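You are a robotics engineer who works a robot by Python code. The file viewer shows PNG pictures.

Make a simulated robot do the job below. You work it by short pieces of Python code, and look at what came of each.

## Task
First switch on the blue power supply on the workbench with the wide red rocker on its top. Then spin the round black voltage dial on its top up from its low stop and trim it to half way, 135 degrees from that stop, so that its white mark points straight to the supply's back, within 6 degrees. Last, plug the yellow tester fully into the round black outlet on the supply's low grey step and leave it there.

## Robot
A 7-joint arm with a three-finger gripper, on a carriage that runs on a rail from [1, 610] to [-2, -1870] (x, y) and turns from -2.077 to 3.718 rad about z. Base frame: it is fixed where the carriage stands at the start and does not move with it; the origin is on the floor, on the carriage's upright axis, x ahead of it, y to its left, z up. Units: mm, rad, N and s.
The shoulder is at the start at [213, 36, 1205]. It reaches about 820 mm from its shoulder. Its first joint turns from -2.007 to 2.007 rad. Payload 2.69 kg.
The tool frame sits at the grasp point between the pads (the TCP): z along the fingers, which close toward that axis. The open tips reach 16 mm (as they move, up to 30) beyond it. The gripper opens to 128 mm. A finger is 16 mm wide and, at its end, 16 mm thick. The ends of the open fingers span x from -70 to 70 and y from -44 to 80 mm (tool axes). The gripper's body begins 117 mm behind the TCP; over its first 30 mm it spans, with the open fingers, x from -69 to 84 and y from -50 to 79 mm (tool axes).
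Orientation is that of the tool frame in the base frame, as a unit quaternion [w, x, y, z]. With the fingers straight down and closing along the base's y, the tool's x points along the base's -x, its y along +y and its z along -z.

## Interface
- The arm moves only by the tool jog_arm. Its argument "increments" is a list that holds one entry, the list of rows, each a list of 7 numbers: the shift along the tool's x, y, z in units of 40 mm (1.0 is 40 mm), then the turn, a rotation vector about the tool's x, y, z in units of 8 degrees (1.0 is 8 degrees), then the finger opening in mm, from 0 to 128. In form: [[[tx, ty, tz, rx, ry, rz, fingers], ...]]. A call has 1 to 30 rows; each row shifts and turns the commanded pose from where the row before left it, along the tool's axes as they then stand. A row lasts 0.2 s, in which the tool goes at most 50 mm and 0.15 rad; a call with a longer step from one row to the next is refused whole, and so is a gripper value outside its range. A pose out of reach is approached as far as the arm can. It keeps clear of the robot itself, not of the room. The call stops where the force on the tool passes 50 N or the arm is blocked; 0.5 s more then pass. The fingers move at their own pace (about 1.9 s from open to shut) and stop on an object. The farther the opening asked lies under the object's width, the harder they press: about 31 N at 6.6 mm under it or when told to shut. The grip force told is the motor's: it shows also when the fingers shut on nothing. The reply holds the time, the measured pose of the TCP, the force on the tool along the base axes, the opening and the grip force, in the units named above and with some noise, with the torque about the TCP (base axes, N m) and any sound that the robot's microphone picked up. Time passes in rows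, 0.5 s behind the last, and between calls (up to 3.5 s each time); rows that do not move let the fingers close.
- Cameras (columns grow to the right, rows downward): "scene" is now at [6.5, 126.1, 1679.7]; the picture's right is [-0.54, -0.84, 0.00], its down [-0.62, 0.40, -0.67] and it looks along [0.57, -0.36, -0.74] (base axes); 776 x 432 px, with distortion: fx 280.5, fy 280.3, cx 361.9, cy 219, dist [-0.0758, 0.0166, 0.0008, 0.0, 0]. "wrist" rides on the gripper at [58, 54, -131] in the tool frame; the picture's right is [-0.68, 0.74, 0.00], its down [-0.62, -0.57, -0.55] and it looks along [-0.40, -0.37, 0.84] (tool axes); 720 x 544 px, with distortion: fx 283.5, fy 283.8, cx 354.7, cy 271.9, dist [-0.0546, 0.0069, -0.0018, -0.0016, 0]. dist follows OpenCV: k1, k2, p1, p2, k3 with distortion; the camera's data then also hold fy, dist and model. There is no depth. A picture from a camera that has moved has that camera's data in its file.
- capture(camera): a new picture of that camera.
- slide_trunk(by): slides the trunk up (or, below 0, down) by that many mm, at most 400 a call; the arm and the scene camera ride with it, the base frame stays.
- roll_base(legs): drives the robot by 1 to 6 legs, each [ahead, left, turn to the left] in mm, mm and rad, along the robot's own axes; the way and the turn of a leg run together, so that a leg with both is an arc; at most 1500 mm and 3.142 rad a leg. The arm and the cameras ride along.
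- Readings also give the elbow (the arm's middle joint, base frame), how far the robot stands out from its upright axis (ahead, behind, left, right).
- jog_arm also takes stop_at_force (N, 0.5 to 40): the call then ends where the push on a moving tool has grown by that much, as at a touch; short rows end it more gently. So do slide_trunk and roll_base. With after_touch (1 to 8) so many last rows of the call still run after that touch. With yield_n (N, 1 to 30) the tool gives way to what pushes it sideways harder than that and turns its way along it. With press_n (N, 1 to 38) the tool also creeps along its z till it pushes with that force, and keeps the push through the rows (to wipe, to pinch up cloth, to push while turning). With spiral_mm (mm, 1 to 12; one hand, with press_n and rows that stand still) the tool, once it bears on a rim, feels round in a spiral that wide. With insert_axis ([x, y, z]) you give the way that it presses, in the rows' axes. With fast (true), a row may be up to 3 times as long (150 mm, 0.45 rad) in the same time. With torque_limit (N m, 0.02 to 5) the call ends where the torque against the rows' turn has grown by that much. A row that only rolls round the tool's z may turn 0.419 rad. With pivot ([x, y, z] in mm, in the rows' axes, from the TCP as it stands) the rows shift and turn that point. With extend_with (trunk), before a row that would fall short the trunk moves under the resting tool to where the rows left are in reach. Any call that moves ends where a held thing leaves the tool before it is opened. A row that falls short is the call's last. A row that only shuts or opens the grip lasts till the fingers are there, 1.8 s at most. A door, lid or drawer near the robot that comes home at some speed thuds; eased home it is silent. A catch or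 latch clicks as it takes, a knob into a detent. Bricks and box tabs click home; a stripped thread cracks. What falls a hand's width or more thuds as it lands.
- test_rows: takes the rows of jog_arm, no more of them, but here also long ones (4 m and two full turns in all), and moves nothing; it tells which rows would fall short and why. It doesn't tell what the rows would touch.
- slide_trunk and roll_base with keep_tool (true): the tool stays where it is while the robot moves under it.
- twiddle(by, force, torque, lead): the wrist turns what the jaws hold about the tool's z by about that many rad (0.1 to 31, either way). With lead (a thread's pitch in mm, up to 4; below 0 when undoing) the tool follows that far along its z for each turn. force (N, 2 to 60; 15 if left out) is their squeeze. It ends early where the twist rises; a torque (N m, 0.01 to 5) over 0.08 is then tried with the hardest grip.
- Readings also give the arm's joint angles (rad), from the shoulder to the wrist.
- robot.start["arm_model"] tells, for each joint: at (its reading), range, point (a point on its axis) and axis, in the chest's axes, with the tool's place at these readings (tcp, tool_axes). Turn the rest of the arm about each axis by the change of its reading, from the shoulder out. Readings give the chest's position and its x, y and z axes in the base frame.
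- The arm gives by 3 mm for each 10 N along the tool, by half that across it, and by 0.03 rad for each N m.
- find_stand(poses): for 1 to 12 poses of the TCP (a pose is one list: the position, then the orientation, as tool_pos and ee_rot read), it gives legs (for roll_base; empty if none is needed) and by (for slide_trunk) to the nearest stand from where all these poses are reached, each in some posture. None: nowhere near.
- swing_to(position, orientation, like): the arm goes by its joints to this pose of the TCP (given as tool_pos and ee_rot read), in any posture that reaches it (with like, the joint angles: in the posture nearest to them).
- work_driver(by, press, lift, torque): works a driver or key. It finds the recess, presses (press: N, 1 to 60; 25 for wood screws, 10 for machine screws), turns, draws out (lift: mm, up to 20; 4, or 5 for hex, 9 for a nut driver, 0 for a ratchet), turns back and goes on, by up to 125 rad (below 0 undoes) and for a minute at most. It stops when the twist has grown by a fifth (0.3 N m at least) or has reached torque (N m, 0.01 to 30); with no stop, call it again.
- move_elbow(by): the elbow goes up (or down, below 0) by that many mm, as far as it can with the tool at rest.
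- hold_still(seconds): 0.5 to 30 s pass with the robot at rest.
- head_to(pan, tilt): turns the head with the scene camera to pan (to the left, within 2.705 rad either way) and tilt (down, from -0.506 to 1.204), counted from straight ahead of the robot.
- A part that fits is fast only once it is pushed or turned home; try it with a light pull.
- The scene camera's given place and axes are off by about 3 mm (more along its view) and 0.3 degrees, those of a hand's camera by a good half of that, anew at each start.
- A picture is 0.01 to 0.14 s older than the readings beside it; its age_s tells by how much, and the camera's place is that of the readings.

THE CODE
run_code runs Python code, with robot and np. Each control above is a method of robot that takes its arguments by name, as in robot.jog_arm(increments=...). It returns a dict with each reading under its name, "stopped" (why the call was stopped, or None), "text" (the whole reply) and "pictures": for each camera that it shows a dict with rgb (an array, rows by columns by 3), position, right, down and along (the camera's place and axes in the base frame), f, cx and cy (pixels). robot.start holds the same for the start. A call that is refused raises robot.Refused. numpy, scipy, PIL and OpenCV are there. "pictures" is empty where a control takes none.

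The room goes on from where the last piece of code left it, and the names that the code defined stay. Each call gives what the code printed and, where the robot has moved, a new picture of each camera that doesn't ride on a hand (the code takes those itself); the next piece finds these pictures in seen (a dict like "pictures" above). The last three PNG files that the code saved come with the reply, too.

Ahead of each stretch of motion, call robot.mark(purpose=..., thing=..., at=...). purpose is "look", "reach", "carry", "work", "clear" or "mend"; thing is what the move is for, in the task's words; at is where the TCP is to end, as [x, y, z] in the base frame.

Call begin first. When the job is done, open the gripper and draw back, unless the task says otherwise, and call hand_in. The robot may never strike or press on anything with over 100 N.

Request:
begin()

```text
The code runs in /workdir/runs/start0.
time: 0.0
tool_pos: [344.2, 253.8, 1172.3]
ee_rot: [-0.001, 0.0, 1.0, 0.0]
contact_force: [-0.8, 0.9, 0.2]
ft_torque: [0.0, -0.04, 0.0]
grip_width: 127.9
finger_force: 0.0
joint angles: [-0.23, -0.801, -0.03, 2.011, -0.387, 1.37, 0.644]
elbow: [226.6, 59.1, 1516.4]
trunk travel left (down, up): [-842.0, 148.0]
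robot x, y, heading: [-0.2, -1.9, 0.005]
stands out: [424.0, 219.0, 820.0, 2080.0]
chest position: [-0.5, 0.3, 1224.9]
chest axes: [[1.0, 0.0, 0.0], [0.0, 1.0, 0.0], [0.0, 0.0, 1.0]]
head pan, tilt: [-0.569, 0.834]
at 0 s; pictures: scene
```

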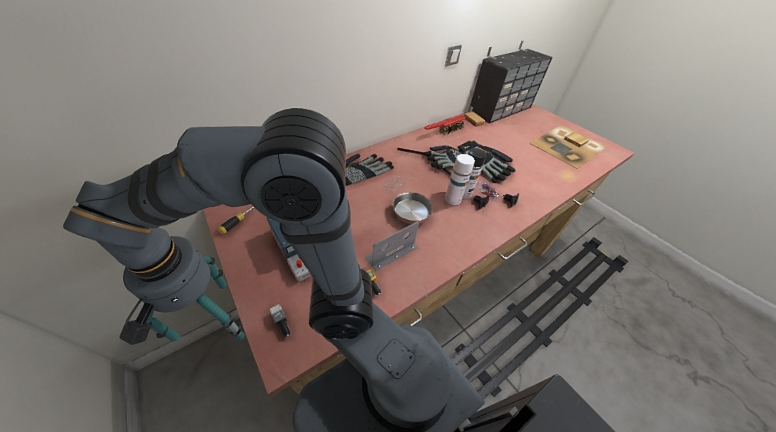

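```python
import json
from PIL import Image
for k,v in robot.start.items():
    if k not in('pictures','text'): print(k, v)
def save(p,name,s=1,crop=None):
    im=Image.fromarray(p['rgb'].astype('uint8'))
    if crop: im=im.crop(crop)
    if s!=1: im=im.resize((int(im.width*s),int(im.height*s)),Image.LANCZOS)
    im.save(name)
r=robot.capture(camera='wrist'); w0=r['pictures']['wrist']; print({k:v for k,v in w0.items() if k!='rgb'})
r=robot.capture(camera='scene'); s0=r['pictures']['scene']; print({k:v for k,v in s0.items() if k!='rgb'})
save(w0,'w0.png',2); save(s0,'s0.png',4,(180,130,500,400))
```

```text
stopped None
time 0.0
tool_pos [344.2, 253.8, 1172.3]
ee_rot [-0.001, 0.0, 1.0, 0.0]
contact_force [-0.8, 0.9, 0.2]
ft_torque [0.0, -0.04, 0.0]
grip_width 127.9
finger_force 0.0
joint angles [-0.23, -0.801, -0.03, 2.011, -0.387, 1.37, 0.644]
elbow [226.6, 59.1, 1516.4]
trunk travel left (down, up) [-842.0, 148.0]
robot x, y, heading [-0.2, -1.9, 0.005]
stands out [424.0, 219.0, 820.0, 2080.0]
chest position [-0.5, 0.3, 1224.9]
chest axes [[1.0, 0.0, 0.0], [0.0, 1.0, 0.0], [0.0, 0.0, 1.0]]
head pan, tilt [-0.569, 0.834]
arm_model {'at': [-0.23108, -0.80076, -0.02897, 2.01079, -0.38781, 1.37026, 0.64368], 'range': [[-1.95477, 1.95477], [-2.35619, 2.35619], [-0.31416, 2.70526], [0.03491, 2.56563], [-2.86234, 2.86234], [-2.86234, 2.86234], [-3.00197, 3.00197]], 'point': [[60.0, 0.0, -100.0], [212.8, 36.0, -20.0], [212.8, 36.0, 0.0], [226.6, 58.9, 288.1], [268.9, 129.7, 290.5], [343.5, 254.4, 227.2], [343.5, 254.4, 157.2]], 'axis': [[0.0, 0.0, -1.0], [0.0, 0.0, -1.0], [-0.8582, 0.5133, 0.0], [-0.8582, 0.5133, 0.0], [0.4706, 0.7867, -0.3995], [-0.5197, 0.6927, -0.5], [-0.0001, 0.0002, -1.0]], 'slides': [False, False, False, False, False, False, False], 'tcp': [343.4, 254.4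, -52.8], 'tool_axes': [[-1.0, 0.0, 0.0001], [0.0, 1.0, 0.0002], [-0.0001, 0.0002, -1.0]]}
{'position': array([ 283.8,  308.9, 1303.9]), 'right': array([6.761e-01, 7.368e-01, 3.000e-04]), 'down': array([ 0.6162, -0.5659,  0.5478]), 'along': array([ 0.4038, -0.3702, -0.8366]), 'f': 283.5, 'cx': 354.7, 'cy': 271.9, 'fy': 283.8, 'dist': array([-0.0546,  0.0069, -0.0018, -0.0016,  0.    ]), 'model': 'radial', 'age_s': 0.084}
{'position': array([   6.5,  126.1, 1679.7]), 'right': array([-0.5395, -0.842 ,  0.    ]), 'down': array([-0.6241,  0.3999, -0.6713]), 'along': array([ 0.5652, -0.3622, -0.7412]), 'f': 280.5, 'cx': 361.9, 'cy': 219.0, 'fy': 280.3, 'dist': array([-0.0758,  0.0166,  0.0008,  0.    ,  0.    ]), 'model': 'radial', 'age_s': 0.092}
at 0 s; pictures: w0.png, s0.png
```

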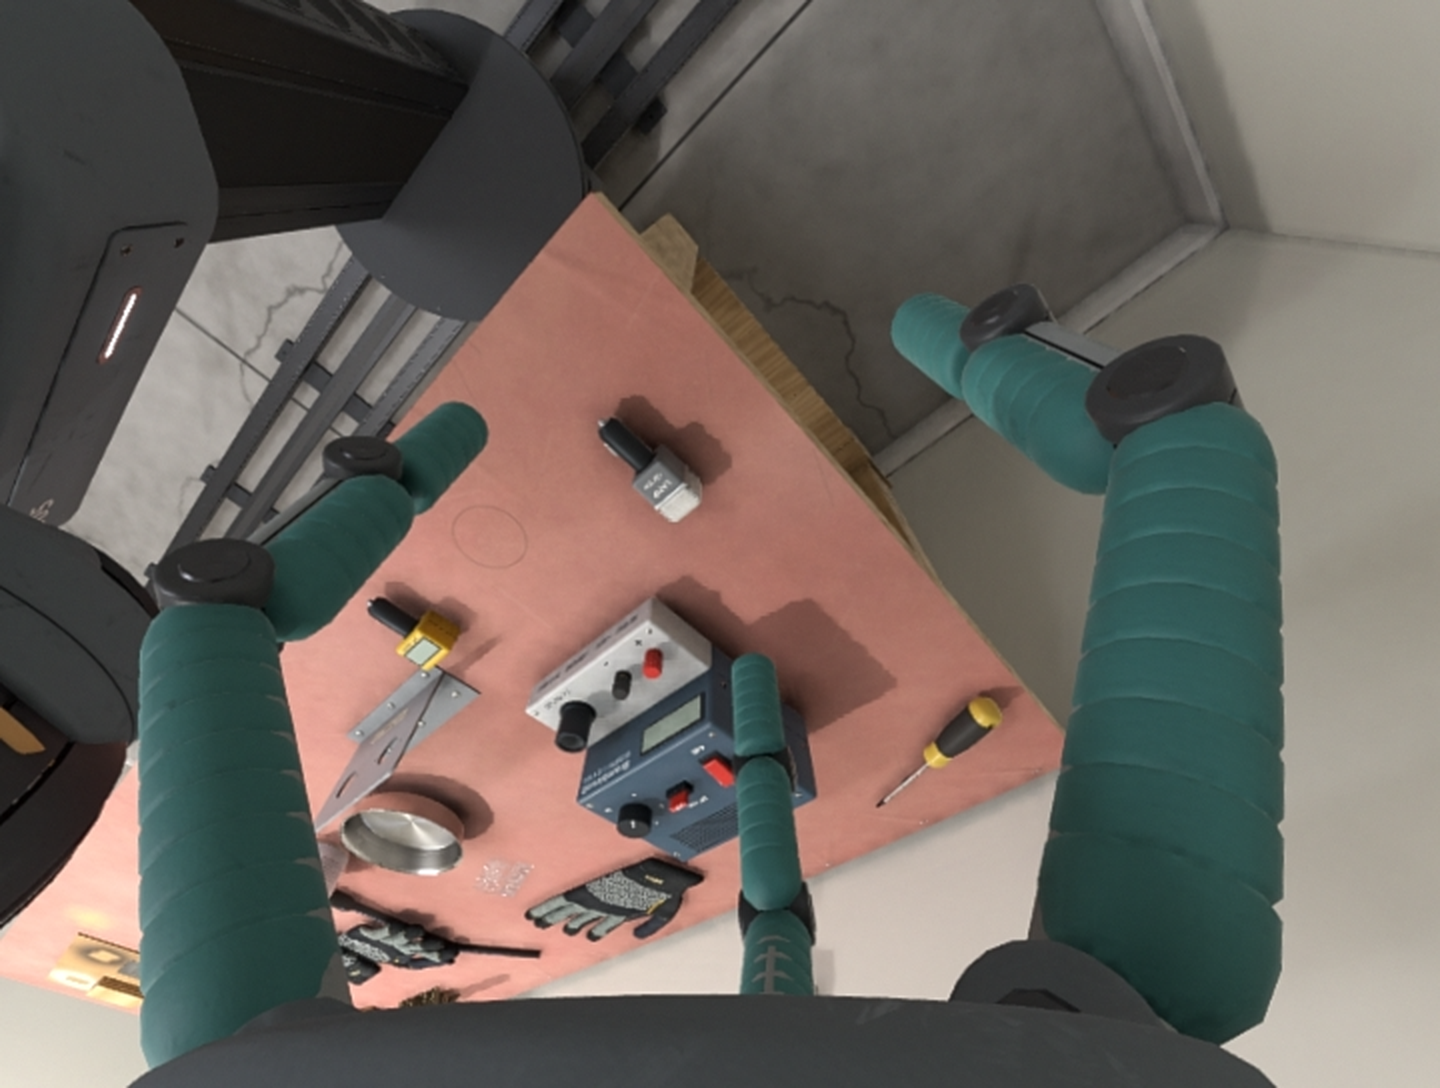

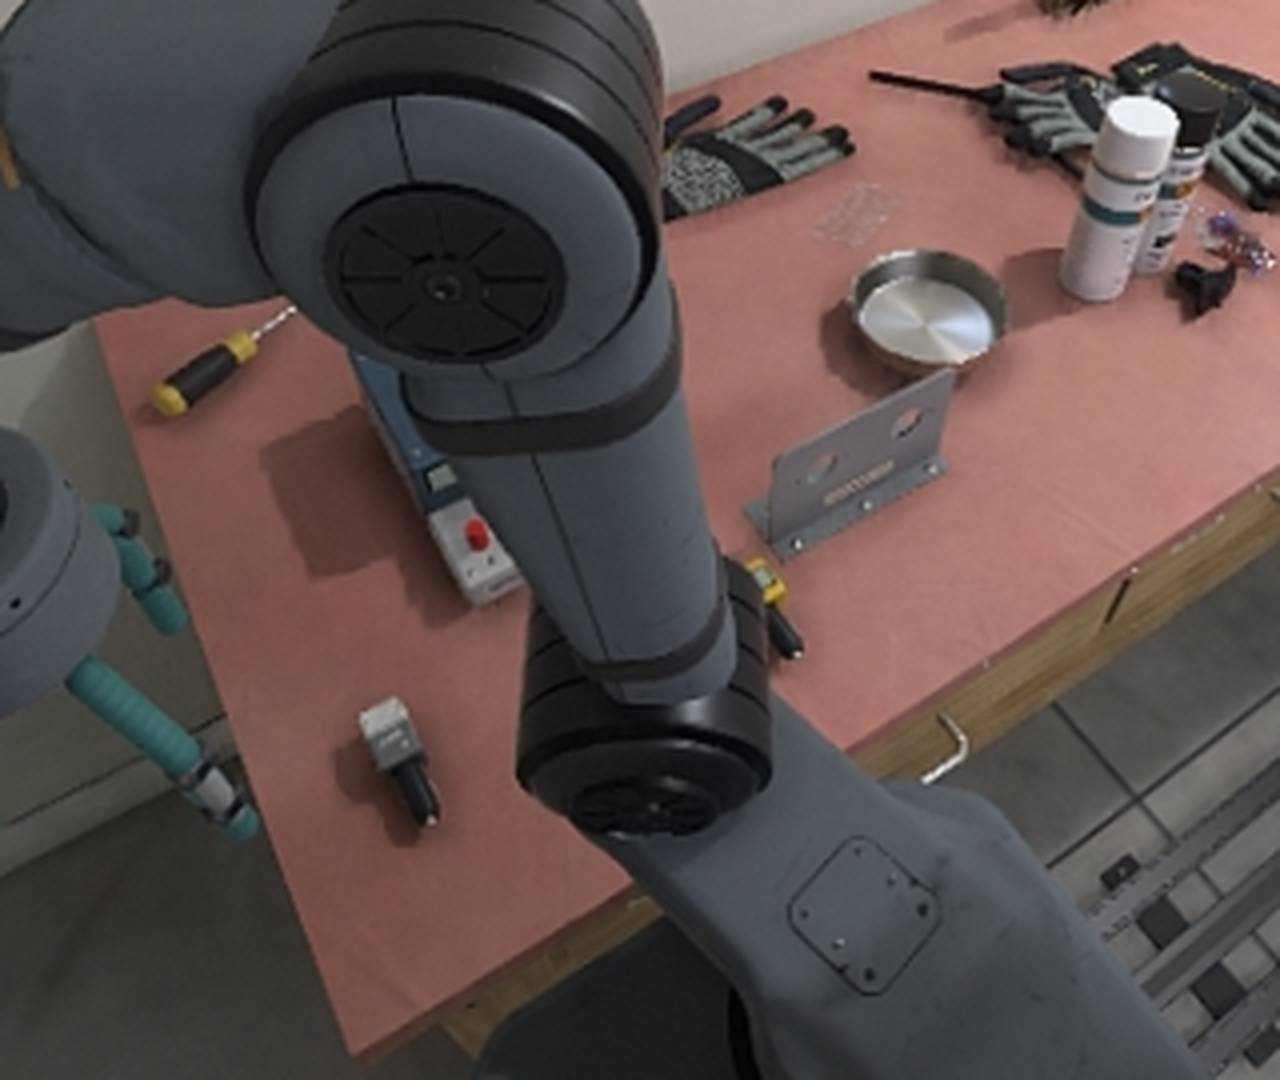

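```python
import cv2
from scipy.spatial.transform import Rotation as Rot
np.set_printoptions(precision=3,suppress=True)
def K(p): return np.array([[p['f'],0,p['cx']],[0,p['fy'],p['cy']],[0,0,1.]])
def Rc(p): return np.array([p['right'],p['down'],p['along']]).T
def ray(p,u,v):
    n=cv2.undistortPointsIter(np.array([[[u,v]]],float),K(p),np.array(p['dist'],float),None,None,(3,100,1e-9))[0,0]
    d=Rc(p)@np.array([n[0],n[1],1]); return np.array(p['position'],float),d/np.linalg.norm(d)
def proj(p,X):
    X=np.atleast_2d(np.array(X,float)); c=(X-p['position'])@Rc(p)
    return cv2.projectPoints(c,np.zeros(3),np.zeros(3),K(p),np.array(p['dist'],float))[0][:,0]
def onz(p,u,v,z):
    o,d=ray(p,u,v); return o+d*(z-o[2])/d[2]
def tri(obs):
    A=np.zeros((3,3));b=np.zeros(3)
    for p,u,v in obs:
        o,d=ray(p,u,v);M=np.eye(3)-np.outer(d,d);A+=M;b+=M@o
    X=np.linalg.solve(A,b)
    return X,[np.round(proj(p,X)[0]-[u,v],1) for p,u,v in obs]
from PIL import ImageDraw
def zoom(p,name,box,s,grid=10,pts=None,gamma=1):
    a=p['rgb'].astype(float)/255
    im=Image.fromarray((a**gamma*255).astype('uint8')).crop(box); im=im.resize((im.width*s,im.height*s),Image.BICUBIC)
    d=ImageDraw.Draw(im)
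    for x in range(-(-box[0]//grid)*grid,box[2],grid):
        X=(x-box[0]+.5)*s; d.line([X,0,X,8],fill=(255,255,0)); d.text((X+2,8),str(x),fill=(255,255,0))
    for y in range(-(-box[1]//grid)*grid,box[3],grid):
        Y=(y-box[1]+.5)*s; d.line([0,Y,8,Y],fill=(255,255,0)); d.text((10,Y-5),str(y),fill=(255,255,0))
    if pts is not None:
        for u,v in pts:
            X=(u-box[0]+.5)*s;Y=(v-box[1]+.5)*s; d.ellipse([X-2,Y-2,X+2,Y+2],fill=(0,255,0))
    im.save(name)
def S(x,y): return (s0,180+x/4-.5,130+y/4-.5)
def W(x,y): return (w0,x/2-.5,y/2-.5)
print('corner',tri([S(355,1057),W(594,193)]))
print('red post',tri([S(476,530),W(654,668)]))
print('grey tip',tri([S(432,822),W(602,422)]))
print('yellow tip',tri([S(799,655),W(370,603)]))
print('screw',tri([S(797,544),W(425,675)]))
print('screwdriver end',tri([S(168,400),W(985,712)]))
zoom(w0,'a.png',(250,285,420,440),7)
zoom(w0,'b.png',(170,280,250,350),12)
zoom(s0,'c.png',(350,255,410,305),16)
```

```text
corner (array([239.935, 251.243, 894.175]), [array([ 0., -0.]), array([ 0. , -0.1])])
red post (array([513.717,  32.417, 954.515]), [array([0.1, 0.2]), array([0.1, 0.3])])
grey tip (array([340.913, 150.999, 915.734]), [array([0., 0.]), array([0., 0.])])
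yellow tip (array([ 311.101, -130.46 ,  914.434]), [array([-0. , -0.2]), array([-0.1, -0.2])])
screw (array([ 398.508, -190.316,  901.086]), [array([-0. , -0.1]), array([-0.1, -0.1])])
screwdriver end (array([818.121, 207.626, 916.647]), [array([0.2, 0.2]), array([0.4, 0.2])])
at 0 s; pictures: a.png, b.png, c.png
```

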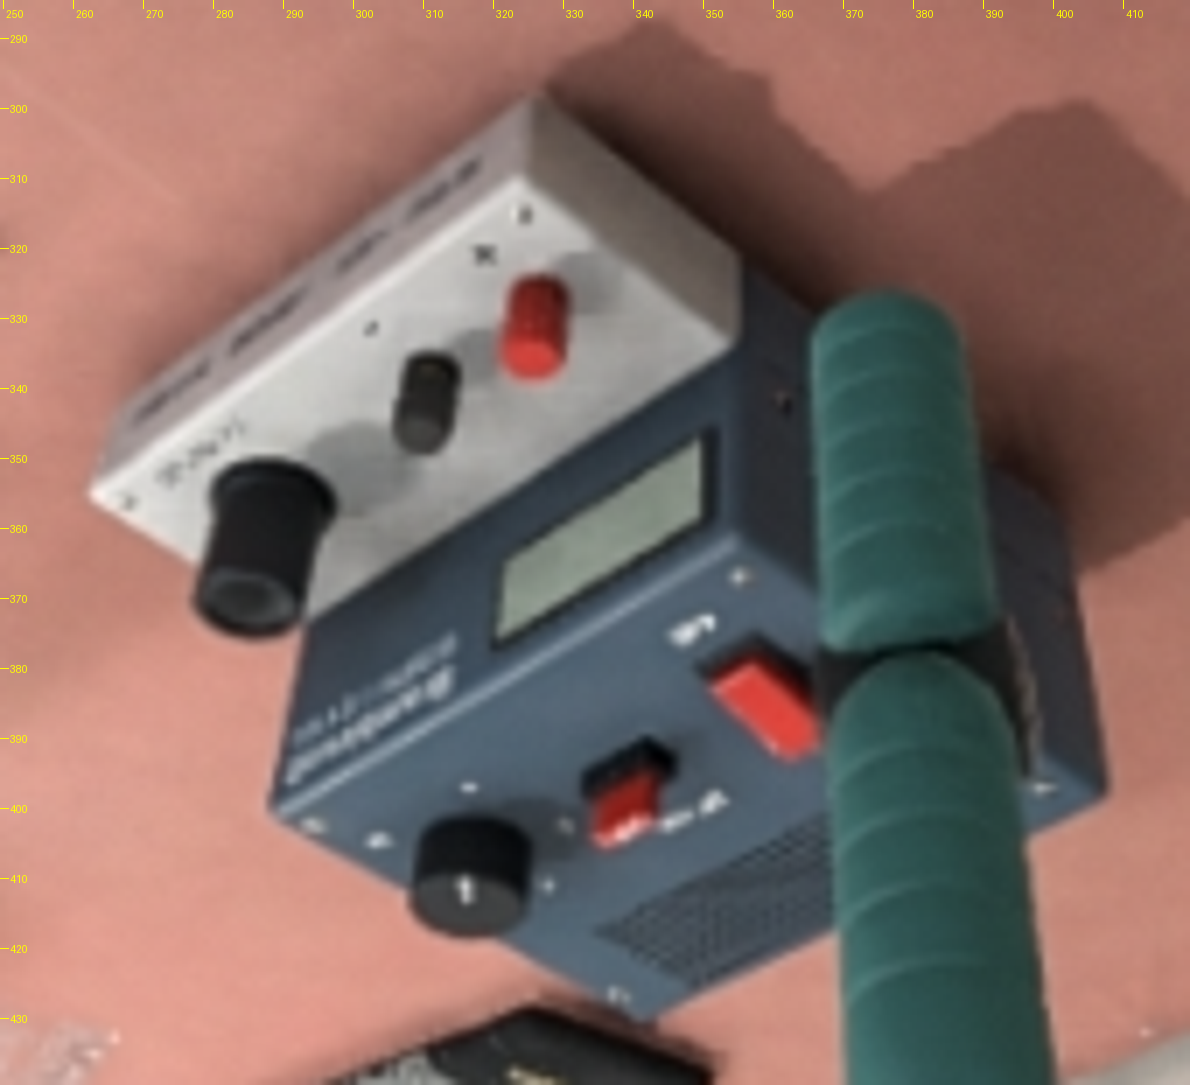

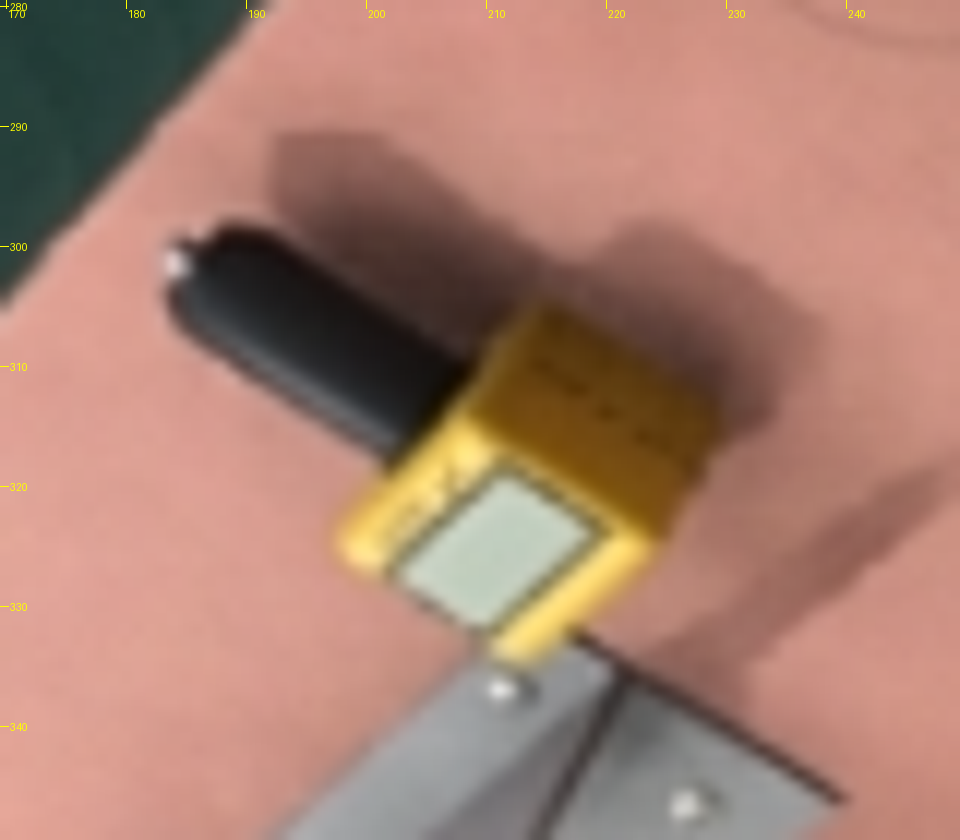

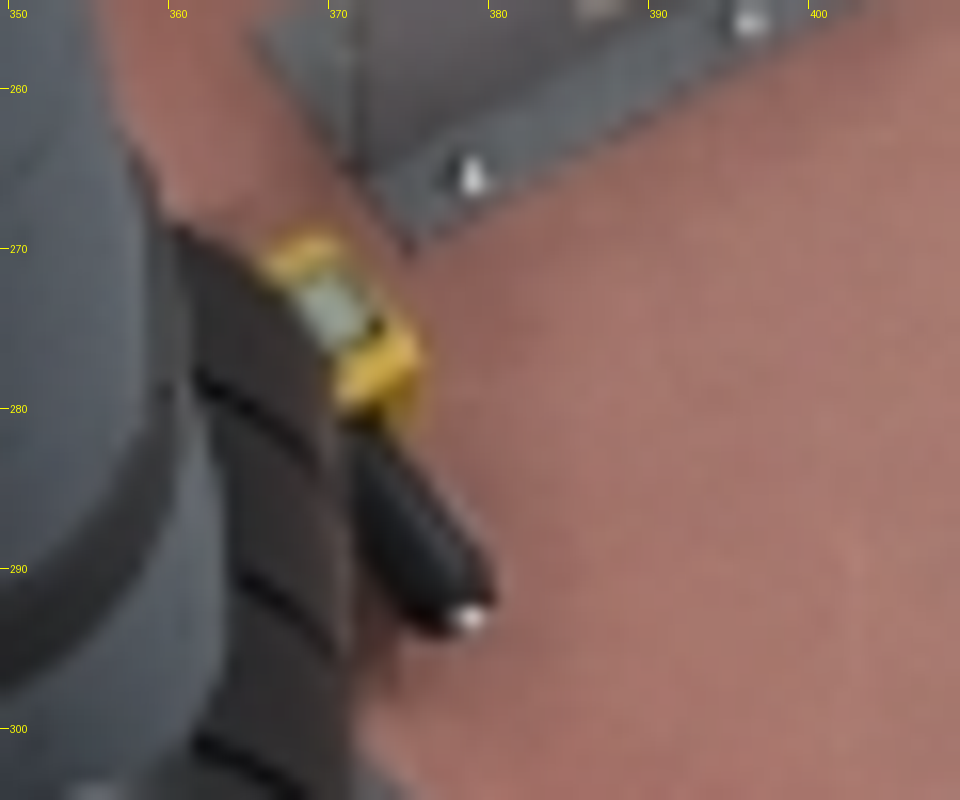

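```python
ZB=896
def vert(p,base,u,v):
    o,d=ray(p,u,v); t=np.dot(base[:2]-o[:2],d[:2])/np.dot(d[:2],d[:2]); return o+t*d
b=onz(w0,326.5,297.5,ZB); print('front left base',b)
t=vert(w0,b,324,310); print('step top',t)
zs=t[2]
print('front right',onz(w0,262,355,zs)); bl=onz(w0,354.5,333,zs); print('back left of step',bl, 'br',onz(w0,293.5,373.5,zs))
t2=vert(w0,bl,354.5,361); print('top',t2); zt=t2[2]
for n,(u,v) in dict(fr=(288,400),br=(341,430),bl=(407.5,398),rockfl=(357.5,375.5),rockfr=(349.5,380.5),dialbase=(317,406),sw=(339,394)).items(): print(n,onz(w0,u,v,zt))
ob=onz(w0,288.5,356,zs); print('outlet base',ob, vert(w0,ob,285,370.5))
db=onz(w0,317,406,zt); print(vert(w0,db,316.5,413.7))
print('rocker',[onz(w0,u,v,zt+8) for u,v in [(357.5,378.5),(351,383),(362,393)]])
tb=onz(w0,214.5,304.5,ZB); print('tester',tb,vert(w0,tb,208,314))
zz=vert(w0,tb,208,314)[2]
print([onz(w0,u,v,zz) for u,v in [(208,314),(197,325),(212.5,335.5),(225,324.5)]])
print(onz(w0,221.5,336,ZB+3),onz(w0,240,346,ZB+3))
print(tri([S(775,462),W(388,775)]))
zoom(w0,'a.png',(140,310,260,440),8)
zoom(s0,'b.png',(100,220,260,360),7)
```

```text
front left base [487.017  52.569 896.   ]
step top [485.873  51.67  930.967]
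front right [ 484.623 -123.037  930.967]
back left of step [562.388  52.938 930.967] br [ 563.985 -120.788  930.967]
top [562.421  52.973 994.953]
fr [ 561.026 -116.202  994.953]
br [ 707.974 -119.187  994.953]
bl [708.568  54.013 994.953]
rockfl [594.205  30.872 994.953]
rockfr [595.112  11.049 994.953]
dialbase [611.485 -90.04  994.953]
sw [611.668 -30.962 994.953]
outlet base [521.596 -86.103 930.967] [521.571 -86.117 965.461]
[ 612.045  -89.579 1010.602]
rocker [array([ 592.234,   32.576, 1002.953]), array([ 593.95 ,   15.856, 1002.953]), array([ 628.871,   10.268, 1002.953])]
tester [ 356.332 -116.069  896.   ] [ 355.577 -116.196  923.332]
[array([ 355.577, -116.196,  923.332]), array([ 356.143, -156.372,  923.332]), array([ 390.896, -158.618,  923.332]), array([ 391.069, -115.233,  923.332])]
[ 411.026 -175.679  899.   ] [ 453.726 -172.011  899.   ]
(array([ 405.358, -168.167, 1022.747]), [array([-0.2, -0.5]), array([-0.5, -0.9])])
at 0 s; pictures: a.png, b.png
```

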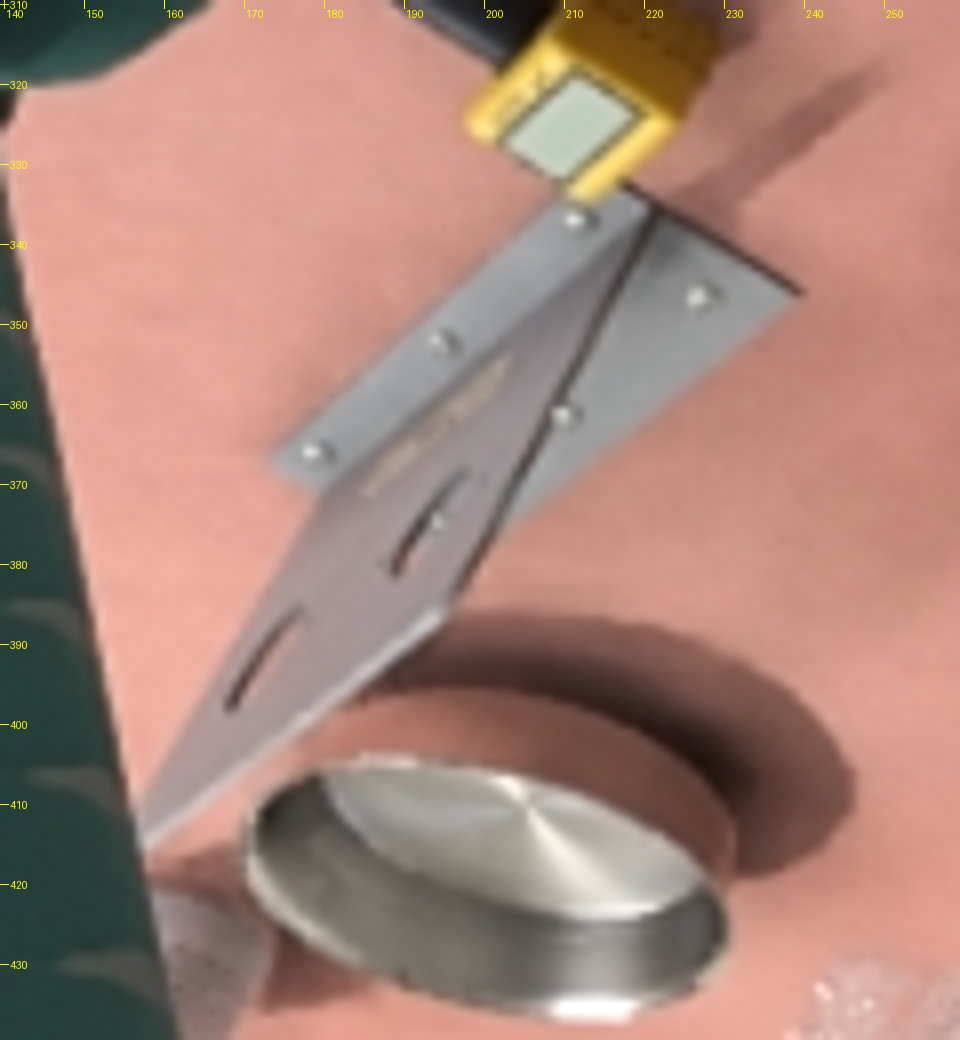

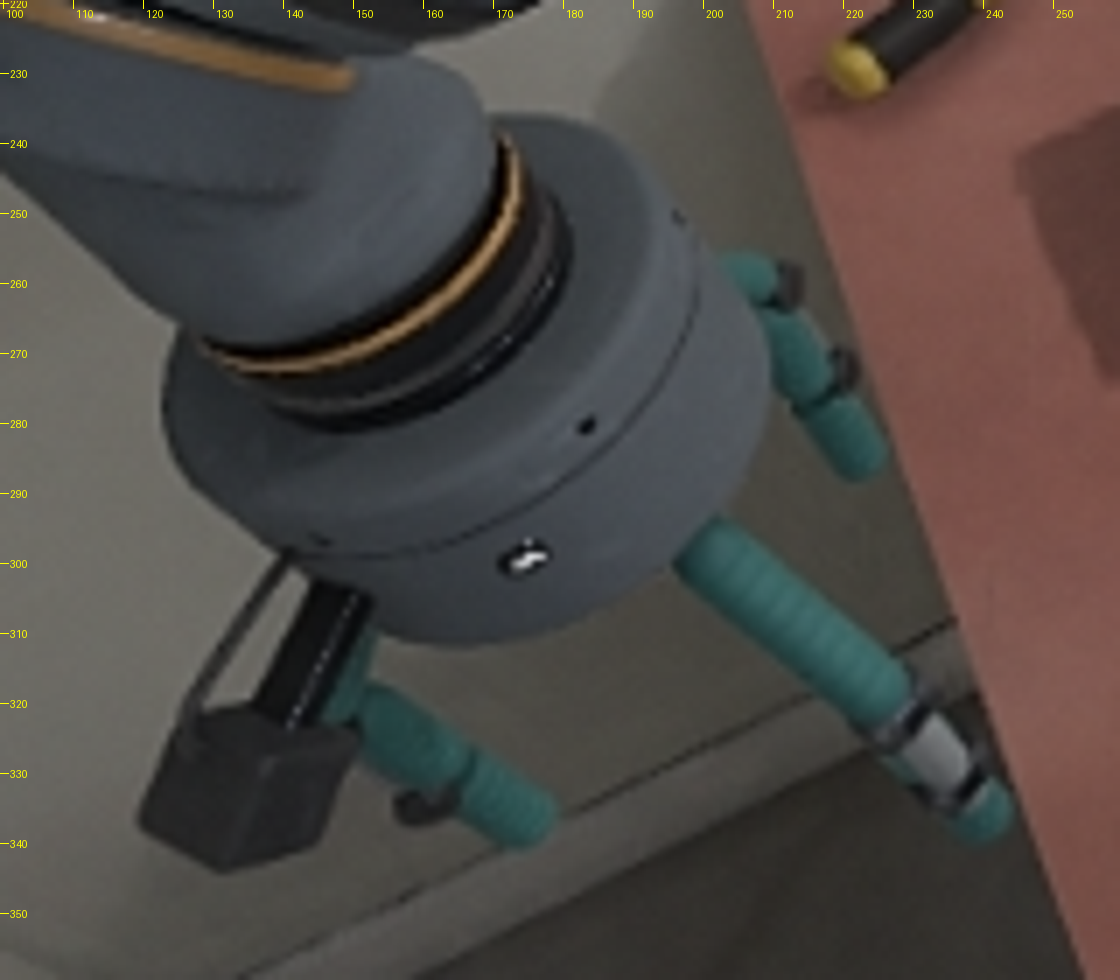

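```python
st={'r':robot.start}
def q2R(q): return Rot.from_quat([q[1],q[2],q[3],q[0]])
def R2q(R): q=R.as_quat(); return [float(q[3]),float(q[0]),float(q[1]),float(q[2])]
def cur(): r=st['r']; return np.array(r['tool_pos'],float),q2R(r['ee_rot'])
def down(az):
    a=np.radians(az); y=np.array([np.cos(a),np.sin(a),0]); z=np.array([0,0,-1.]); return Rot.from_matrix(np.array([np.cross(y,z),y,z]).T)
def seg(p0,R0,g0,p1,R1,g1,v=40,w=0.12,ease=True,n=None):
    p1=np.array(p1,float); rv=(R0.inv()*R1).as_rotvec()
    f=1.3 if ease else 1
    if n is None: n=int(max(1,np.ceil(f*np.linalg.norm(p1-p0)/v),np.ceil(f*np.linalg.norm(rv)/w)))
    wts=np.ones(n)
    if ease and n>=3:
        t=(np.arange(n)+.5)/n; wts=np.minimum(1,np.minimum(t,1-t)/0.22)
    s=np.cumsum(wts)/wts.sum()
    return [(p0+(p1-p0)*k,R0*Rot.from_rotvec(rv*k),g0+(g1-g0)*k) for k in s]
def rows_of(poses,start=None):
    p,R=start or cur(); rows=[]
    for p1,R1,g in poses:
        rows.append([float(x) for x in (*(R.inv().apply(p1-p)/40),*(np.degrees((R.inv()*R1).as_rotvec())/8),np.clip(g,0,128))]); p,R=p1,R1
    return rows
def show(r):
    st['r']=r; print(r['text'])
def jog(poses,start=None,**kw):
    r=robot.jog_arm(increments=[rows_of(poses,start)],**kw); show(r); return r
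def cap(c='wrist'): return robot.capture(camera=c)['pictures'][c]
p,R=cur()
P=seg(p,R,0,[605,30,1105],down(90),0)
print(robot.test_rows(increments=[rows_of(P)])['text'])
robot.mark(purpose='reach',thing='wide red rocker',at=[605,30,1105])
jog(P)
w1=cap(); save(w1,'a.png',2)
```

```text
every row is in reach
time: 2.9
tool_pos: [605.0, 30.2, 1104.8]
ee_rot: [0.003, 0.001, 1.0, 0.0]
contact_force: [0.2, -0.3, 0.0]
ft_torque: [0.03, 0.01, -0.03]
grip_width: 2.6
finger_force: 30.9
joint angles: [0.239, -0.407, 0.515, 1.52, -0.363, 1.299, -0.194]
elbow: [379.2, -9.3, 1456.7]
joints allow a turn about the tool's z of: [3.316, -2.793]
trunk travel left (down, up): [-842.0, 148.0]
robot x, y, heading: [-0.2, -1.9, 0.005]
stands out: [674.0, 219.0, 820.0, 2080.0]
chest position: [-0.4, 0.2, 1224.9]
chest axes: [[1.0, 0.0, 0.0], [0.0, 1.0, 0.0001], [0.0, -0.0001, 1.0]]
head pan, tilt: [-0.569, 0.834]
at 3 s; pictures: scene, a.png
```

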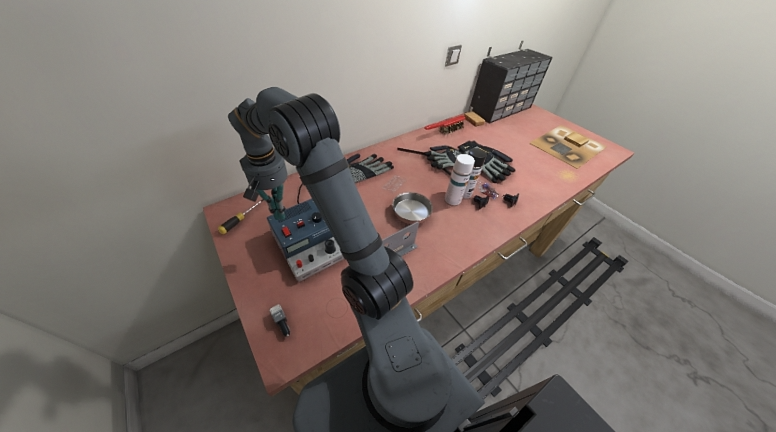

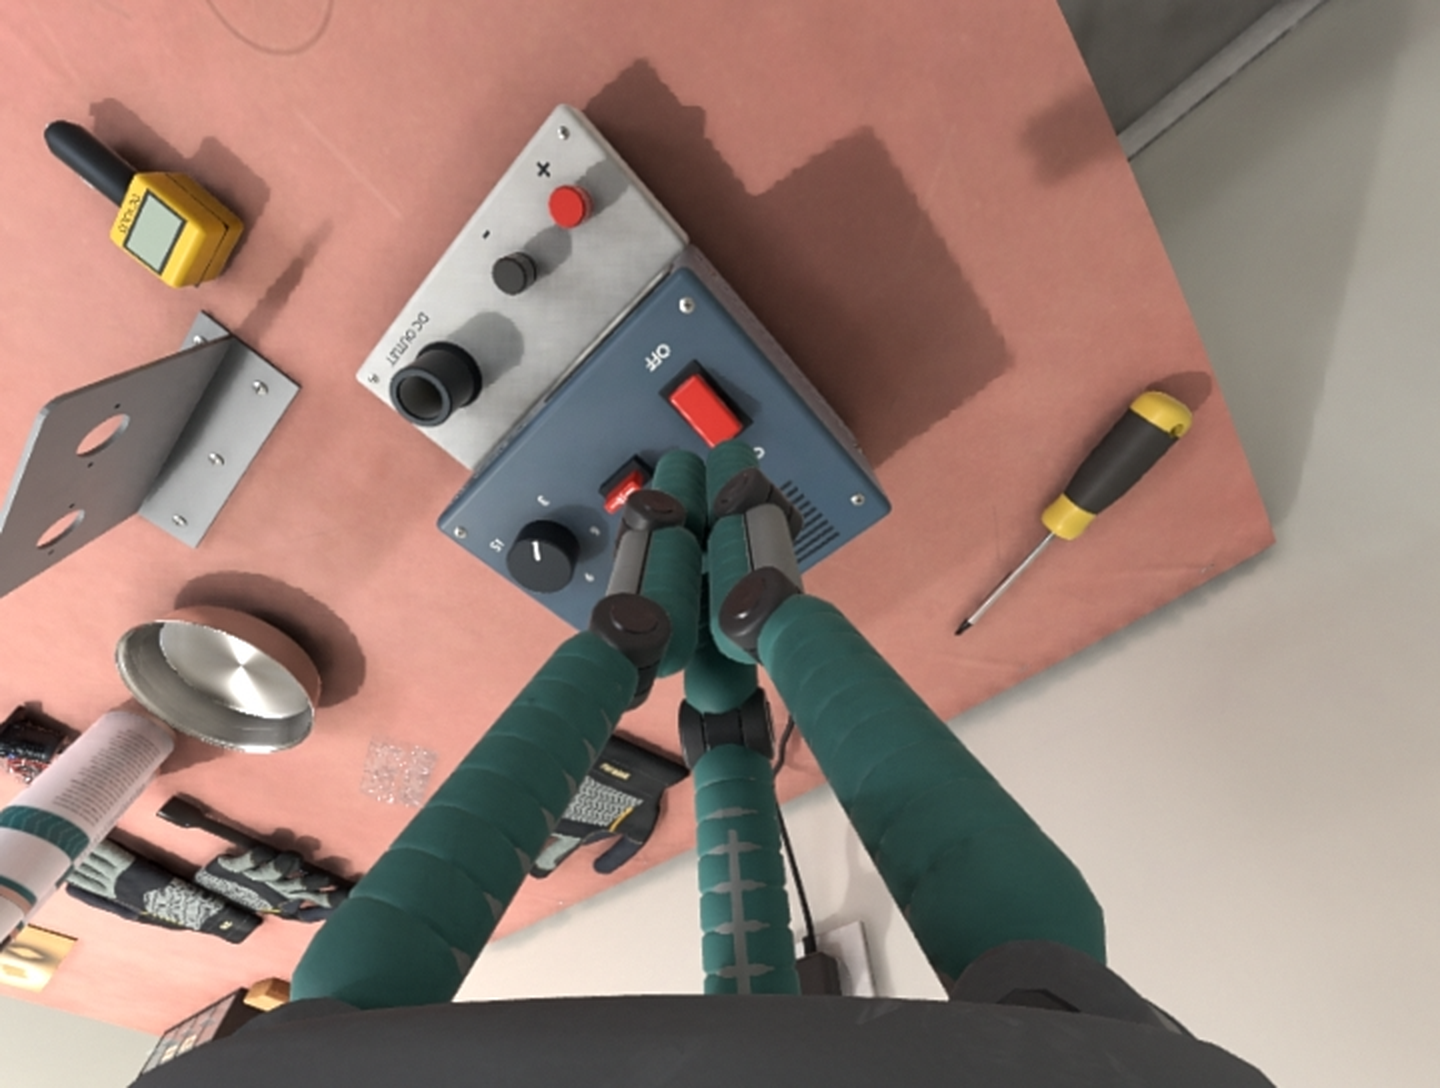

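```python
s1=seen['scene']
zoom(w1,'a.png',(310,125,450,265),8)
zoom(w1,'b.png',(170,150,330,310),7)
zoom(s1,'c.png',(255,185,355,290),11)
```

```text
at 3 s; pictures: a.png, b.png, c.png
```

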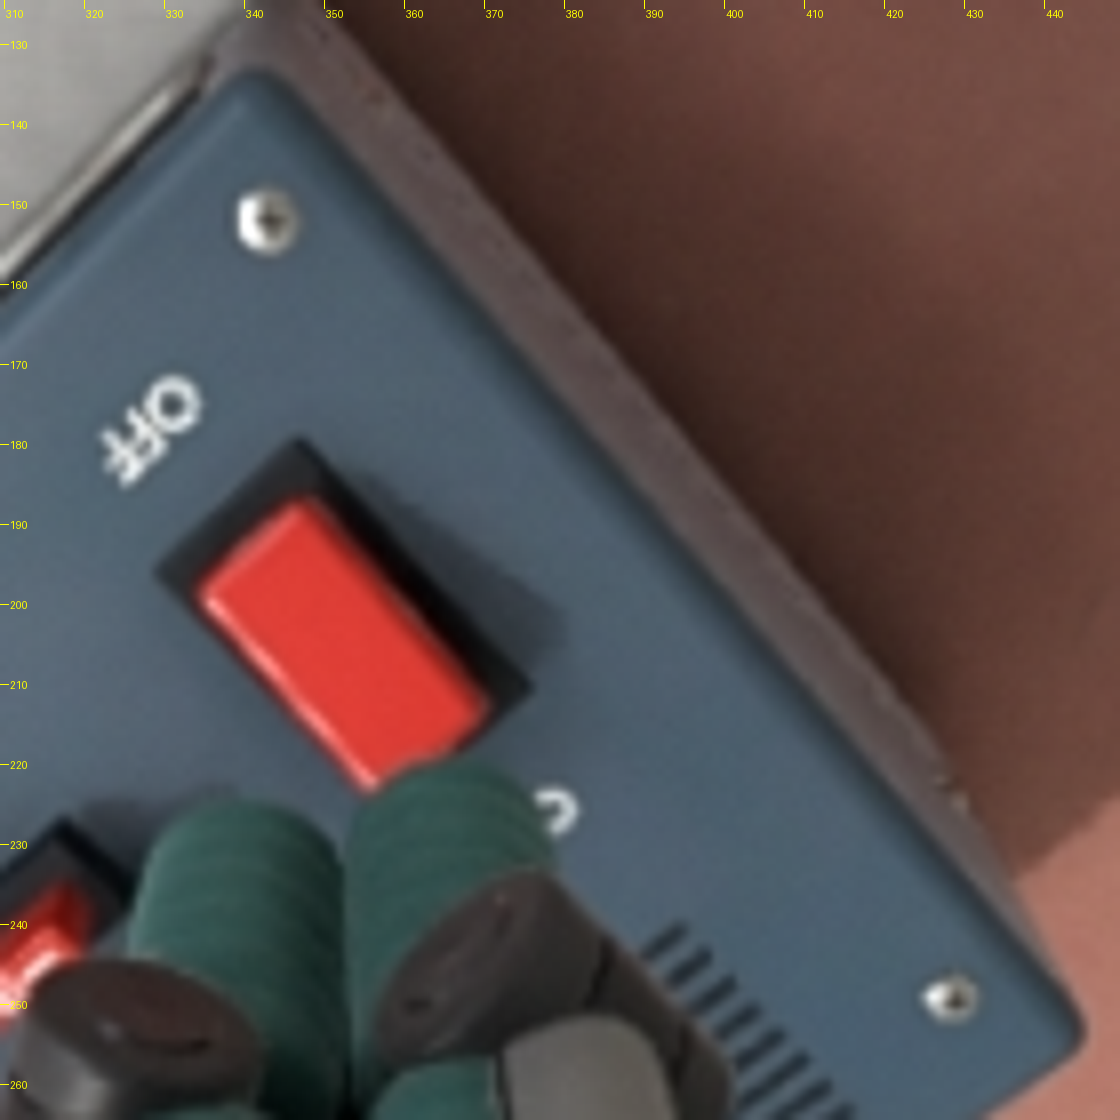

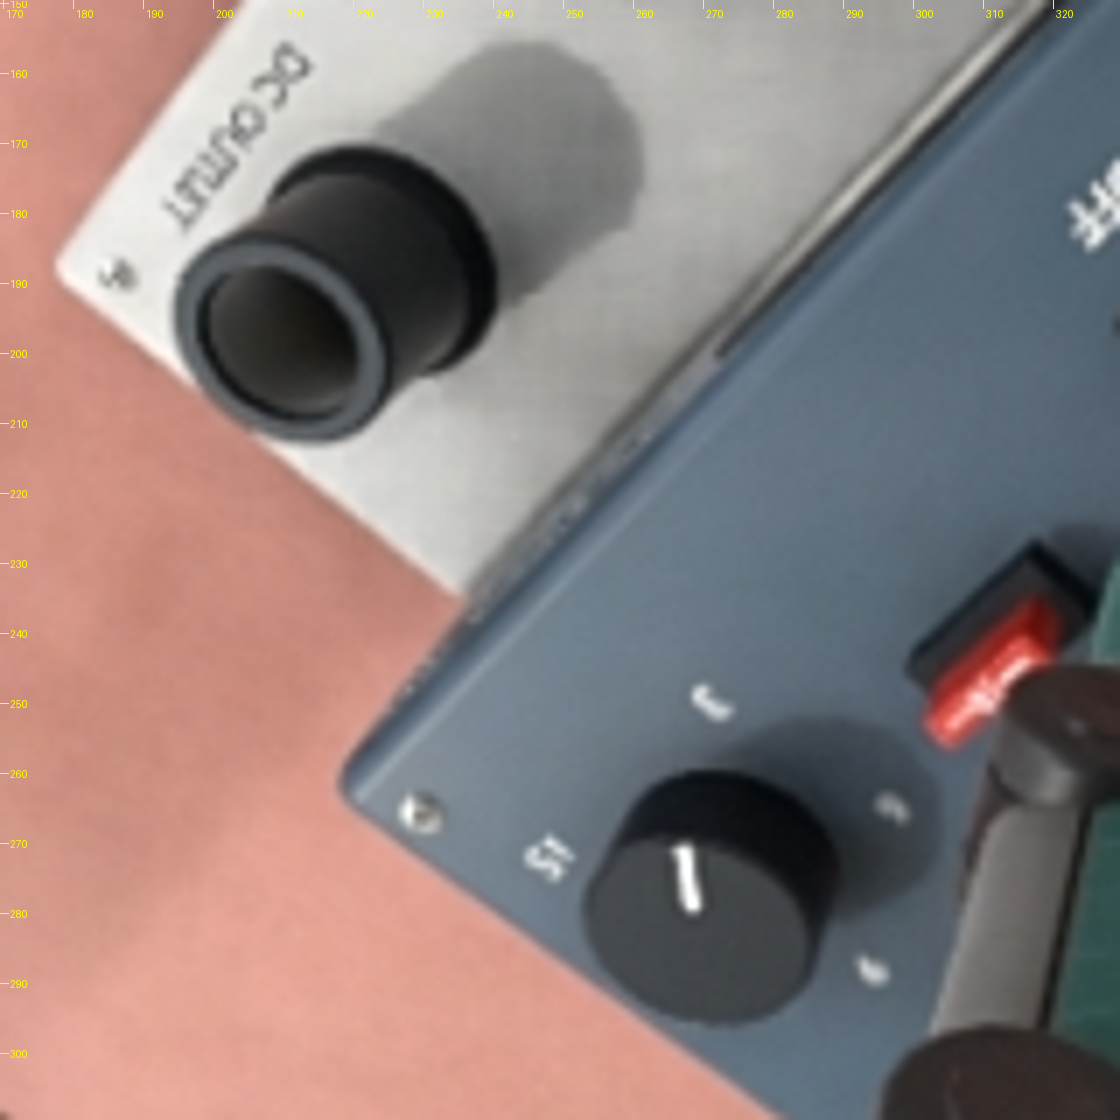

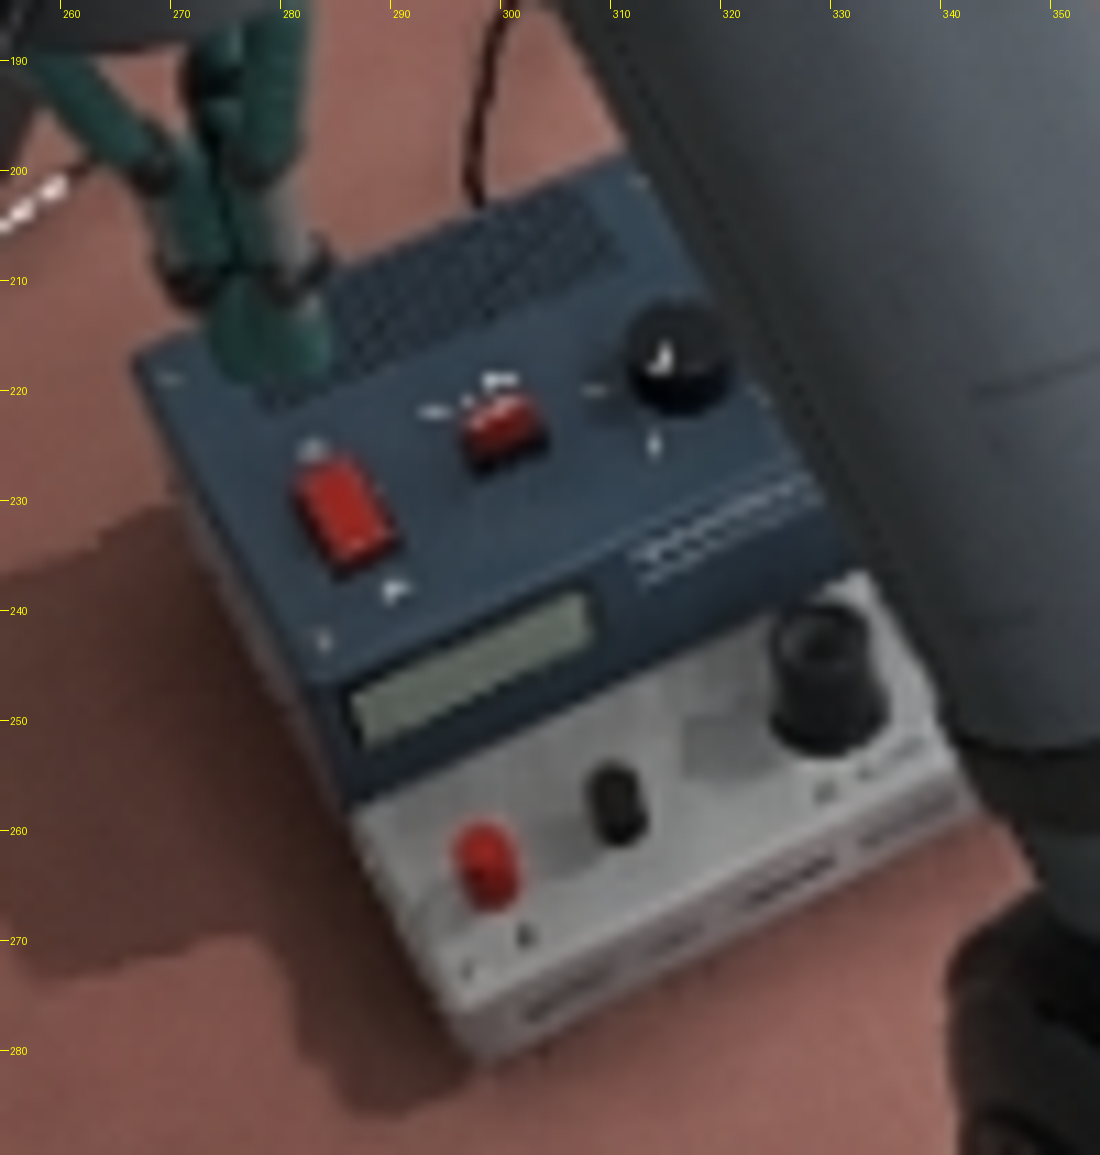

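```python
F=dict(
scrFL=[(w0,355.3,366.8),(w1,343,152),(s1,284,242.8)],
scrFR=[(w0,294.4,402.3),(w1,229.7,265.6),(s1,324,220.8)],
scrBL=[(w0,398.5,397),(w1,428.5,249.3),(s1,270,219)],
n3=[(w0,316.5,397),(w1,271,250),(s1,314,224.8)],
n9=[(w0,327.8,411),(w1,294,288.2)],
n15=[(w0,303.5,404.5),(w1,248,272)],
dialtop=[(w0,316.5,413.8),(w1,269.2,282.5)],
mark=[(w0,316,411.5),(w1,267.7,275)],
outlet=[(w0,285,370.5),(w1,209.7,197.8),(s1,328.8,243)],
rFL=[(w0,357.3,378.3),(w1,347,186.3)],
rFR=[(w0,350.8,382.7),(w1,333.7,198.7)],
rBR=[(w0,362,393.3),(w1,355.7,224),(s1,285.7,226)],
rBL=[(w1,371,213),(s1,281,228.5)],
stepscrL=[(w0,324.3,315),(w1,281.3,66)],
stepscrR=[(w0,267.7,356),(w1,186.5,189)],
plscr=[(w0,227,346.5),(w1,130,193.3)],
plscr2=[(w0,210,361),(w1,107.7,229)],
plcorner=[(w0,240,346),(w1,150,193)],
)
for k,o in F.items(): print(k,*tri(o), tri(o[:2])[0])
zoom(w1,'a.png',(10,40,140,170),8)
```

```text
scrFL [571.932  46.865 998.172] [array([0.3, 0.1]), array([-0.5, -0. ]), array([0. , 0.1])] [571.929  46.732 997.813]
scrFR [ 568.622  -95.8   1011.288] [array([2.3, 3.4]), array([ 0.2, -2.9]), array([1.4, 1.1])] [ 571.872 -109.874  997.331]
scrBL [689.485  47.597 999.233] [array([0.4, 0.2]), array([ 0.2, -1.1]), array([ 0.3, -0.2])] [690.828  46.334 997.854]
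n3 [588.025 -64.101 998.504] [array([0.6, 0.2]), array([-0.4, -0.9]), array([ 0.3, -0.1])] [588.994 -66.386 996.37 ]
n9 [633.763 -82.99  998.396] [array([-0.1,  0. ]), array([ 0.2, -0.1])] [633.763 -82.99  998.396]
n15 [ 589.087 -103.426  996.517] [array([0., 0.]), array([-0.1,  0. ])] [ 589.087 -103.426  996.517]
dialtop [ 606.798  -83.403 1015.489] [array([-0.1,  0.1]), array([ 0.2, -0.1])] [ 606.798  -83.403 1015.489]
mark [ 600.213  -77.296 1016.082] [array([-0.,  0.]), array([-0.1,  0. ])] [ 600.213  -77.296 1016.082]
outlet [516.806 -77.466 972.623] [array([0.2, 0. ]), array([ 0.2, -1.3]), array([ 0.2, -0.3])] [517.325 -79.276 971.477]
rFL [ 593.442   31.232 1001.234] [array([0.1, 0. ]), array([-0.2,  0. ])] [ 593.442   31.232 1001.234]
rFR [ 593.162   16.196 1002.917] [array([0., 0.]), array([-0.1, -0. ])] [ 593.162   16.196 1002.917]
rBR [ 619.95    17.872 1011.949] [array([-0.1,  0.4]), array([ 1. , -0.6]), array([0.2, 0.1])] [ 620.527   16.867 1010.556]
rBL [ 621.763   33.549 1009.33 ] [array([ 0.8, -1.1]), array([ 0.3, -0.2])] [ 621.763   33.549 1009.33 ]
stepscrL [490.875  48.216 937.03 ] [array([ 0.1, -0. ]), array([-0.2,  0. ])] [490.875  48.216 937.03 ]
stepscrR [ 490.73 -110.54  936.74] [array([-0.1,  0.1]), array([ 0.1, -0.1])] [ 490.73 -110.54  936.74]
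plscr [ 436.289 -192.94   899.001] [array([ 0.4, -0.2]), array([-0.7,  0.2])] [ 436.289 -192.94   899.001]
plscr2 [ 436.593 -261.837  900.021] [array([ 0., -0.]), array([-0.1,  0. ])] [ 436.593 -261.837  900.021]
plcorner [ 454.192 -173.684  897.819] [array([-0.1,  0.1]), array([ 0.1, -0.1])] [ 454.192 -173.684  897.819]
at 3 s; pictures: a.png
```

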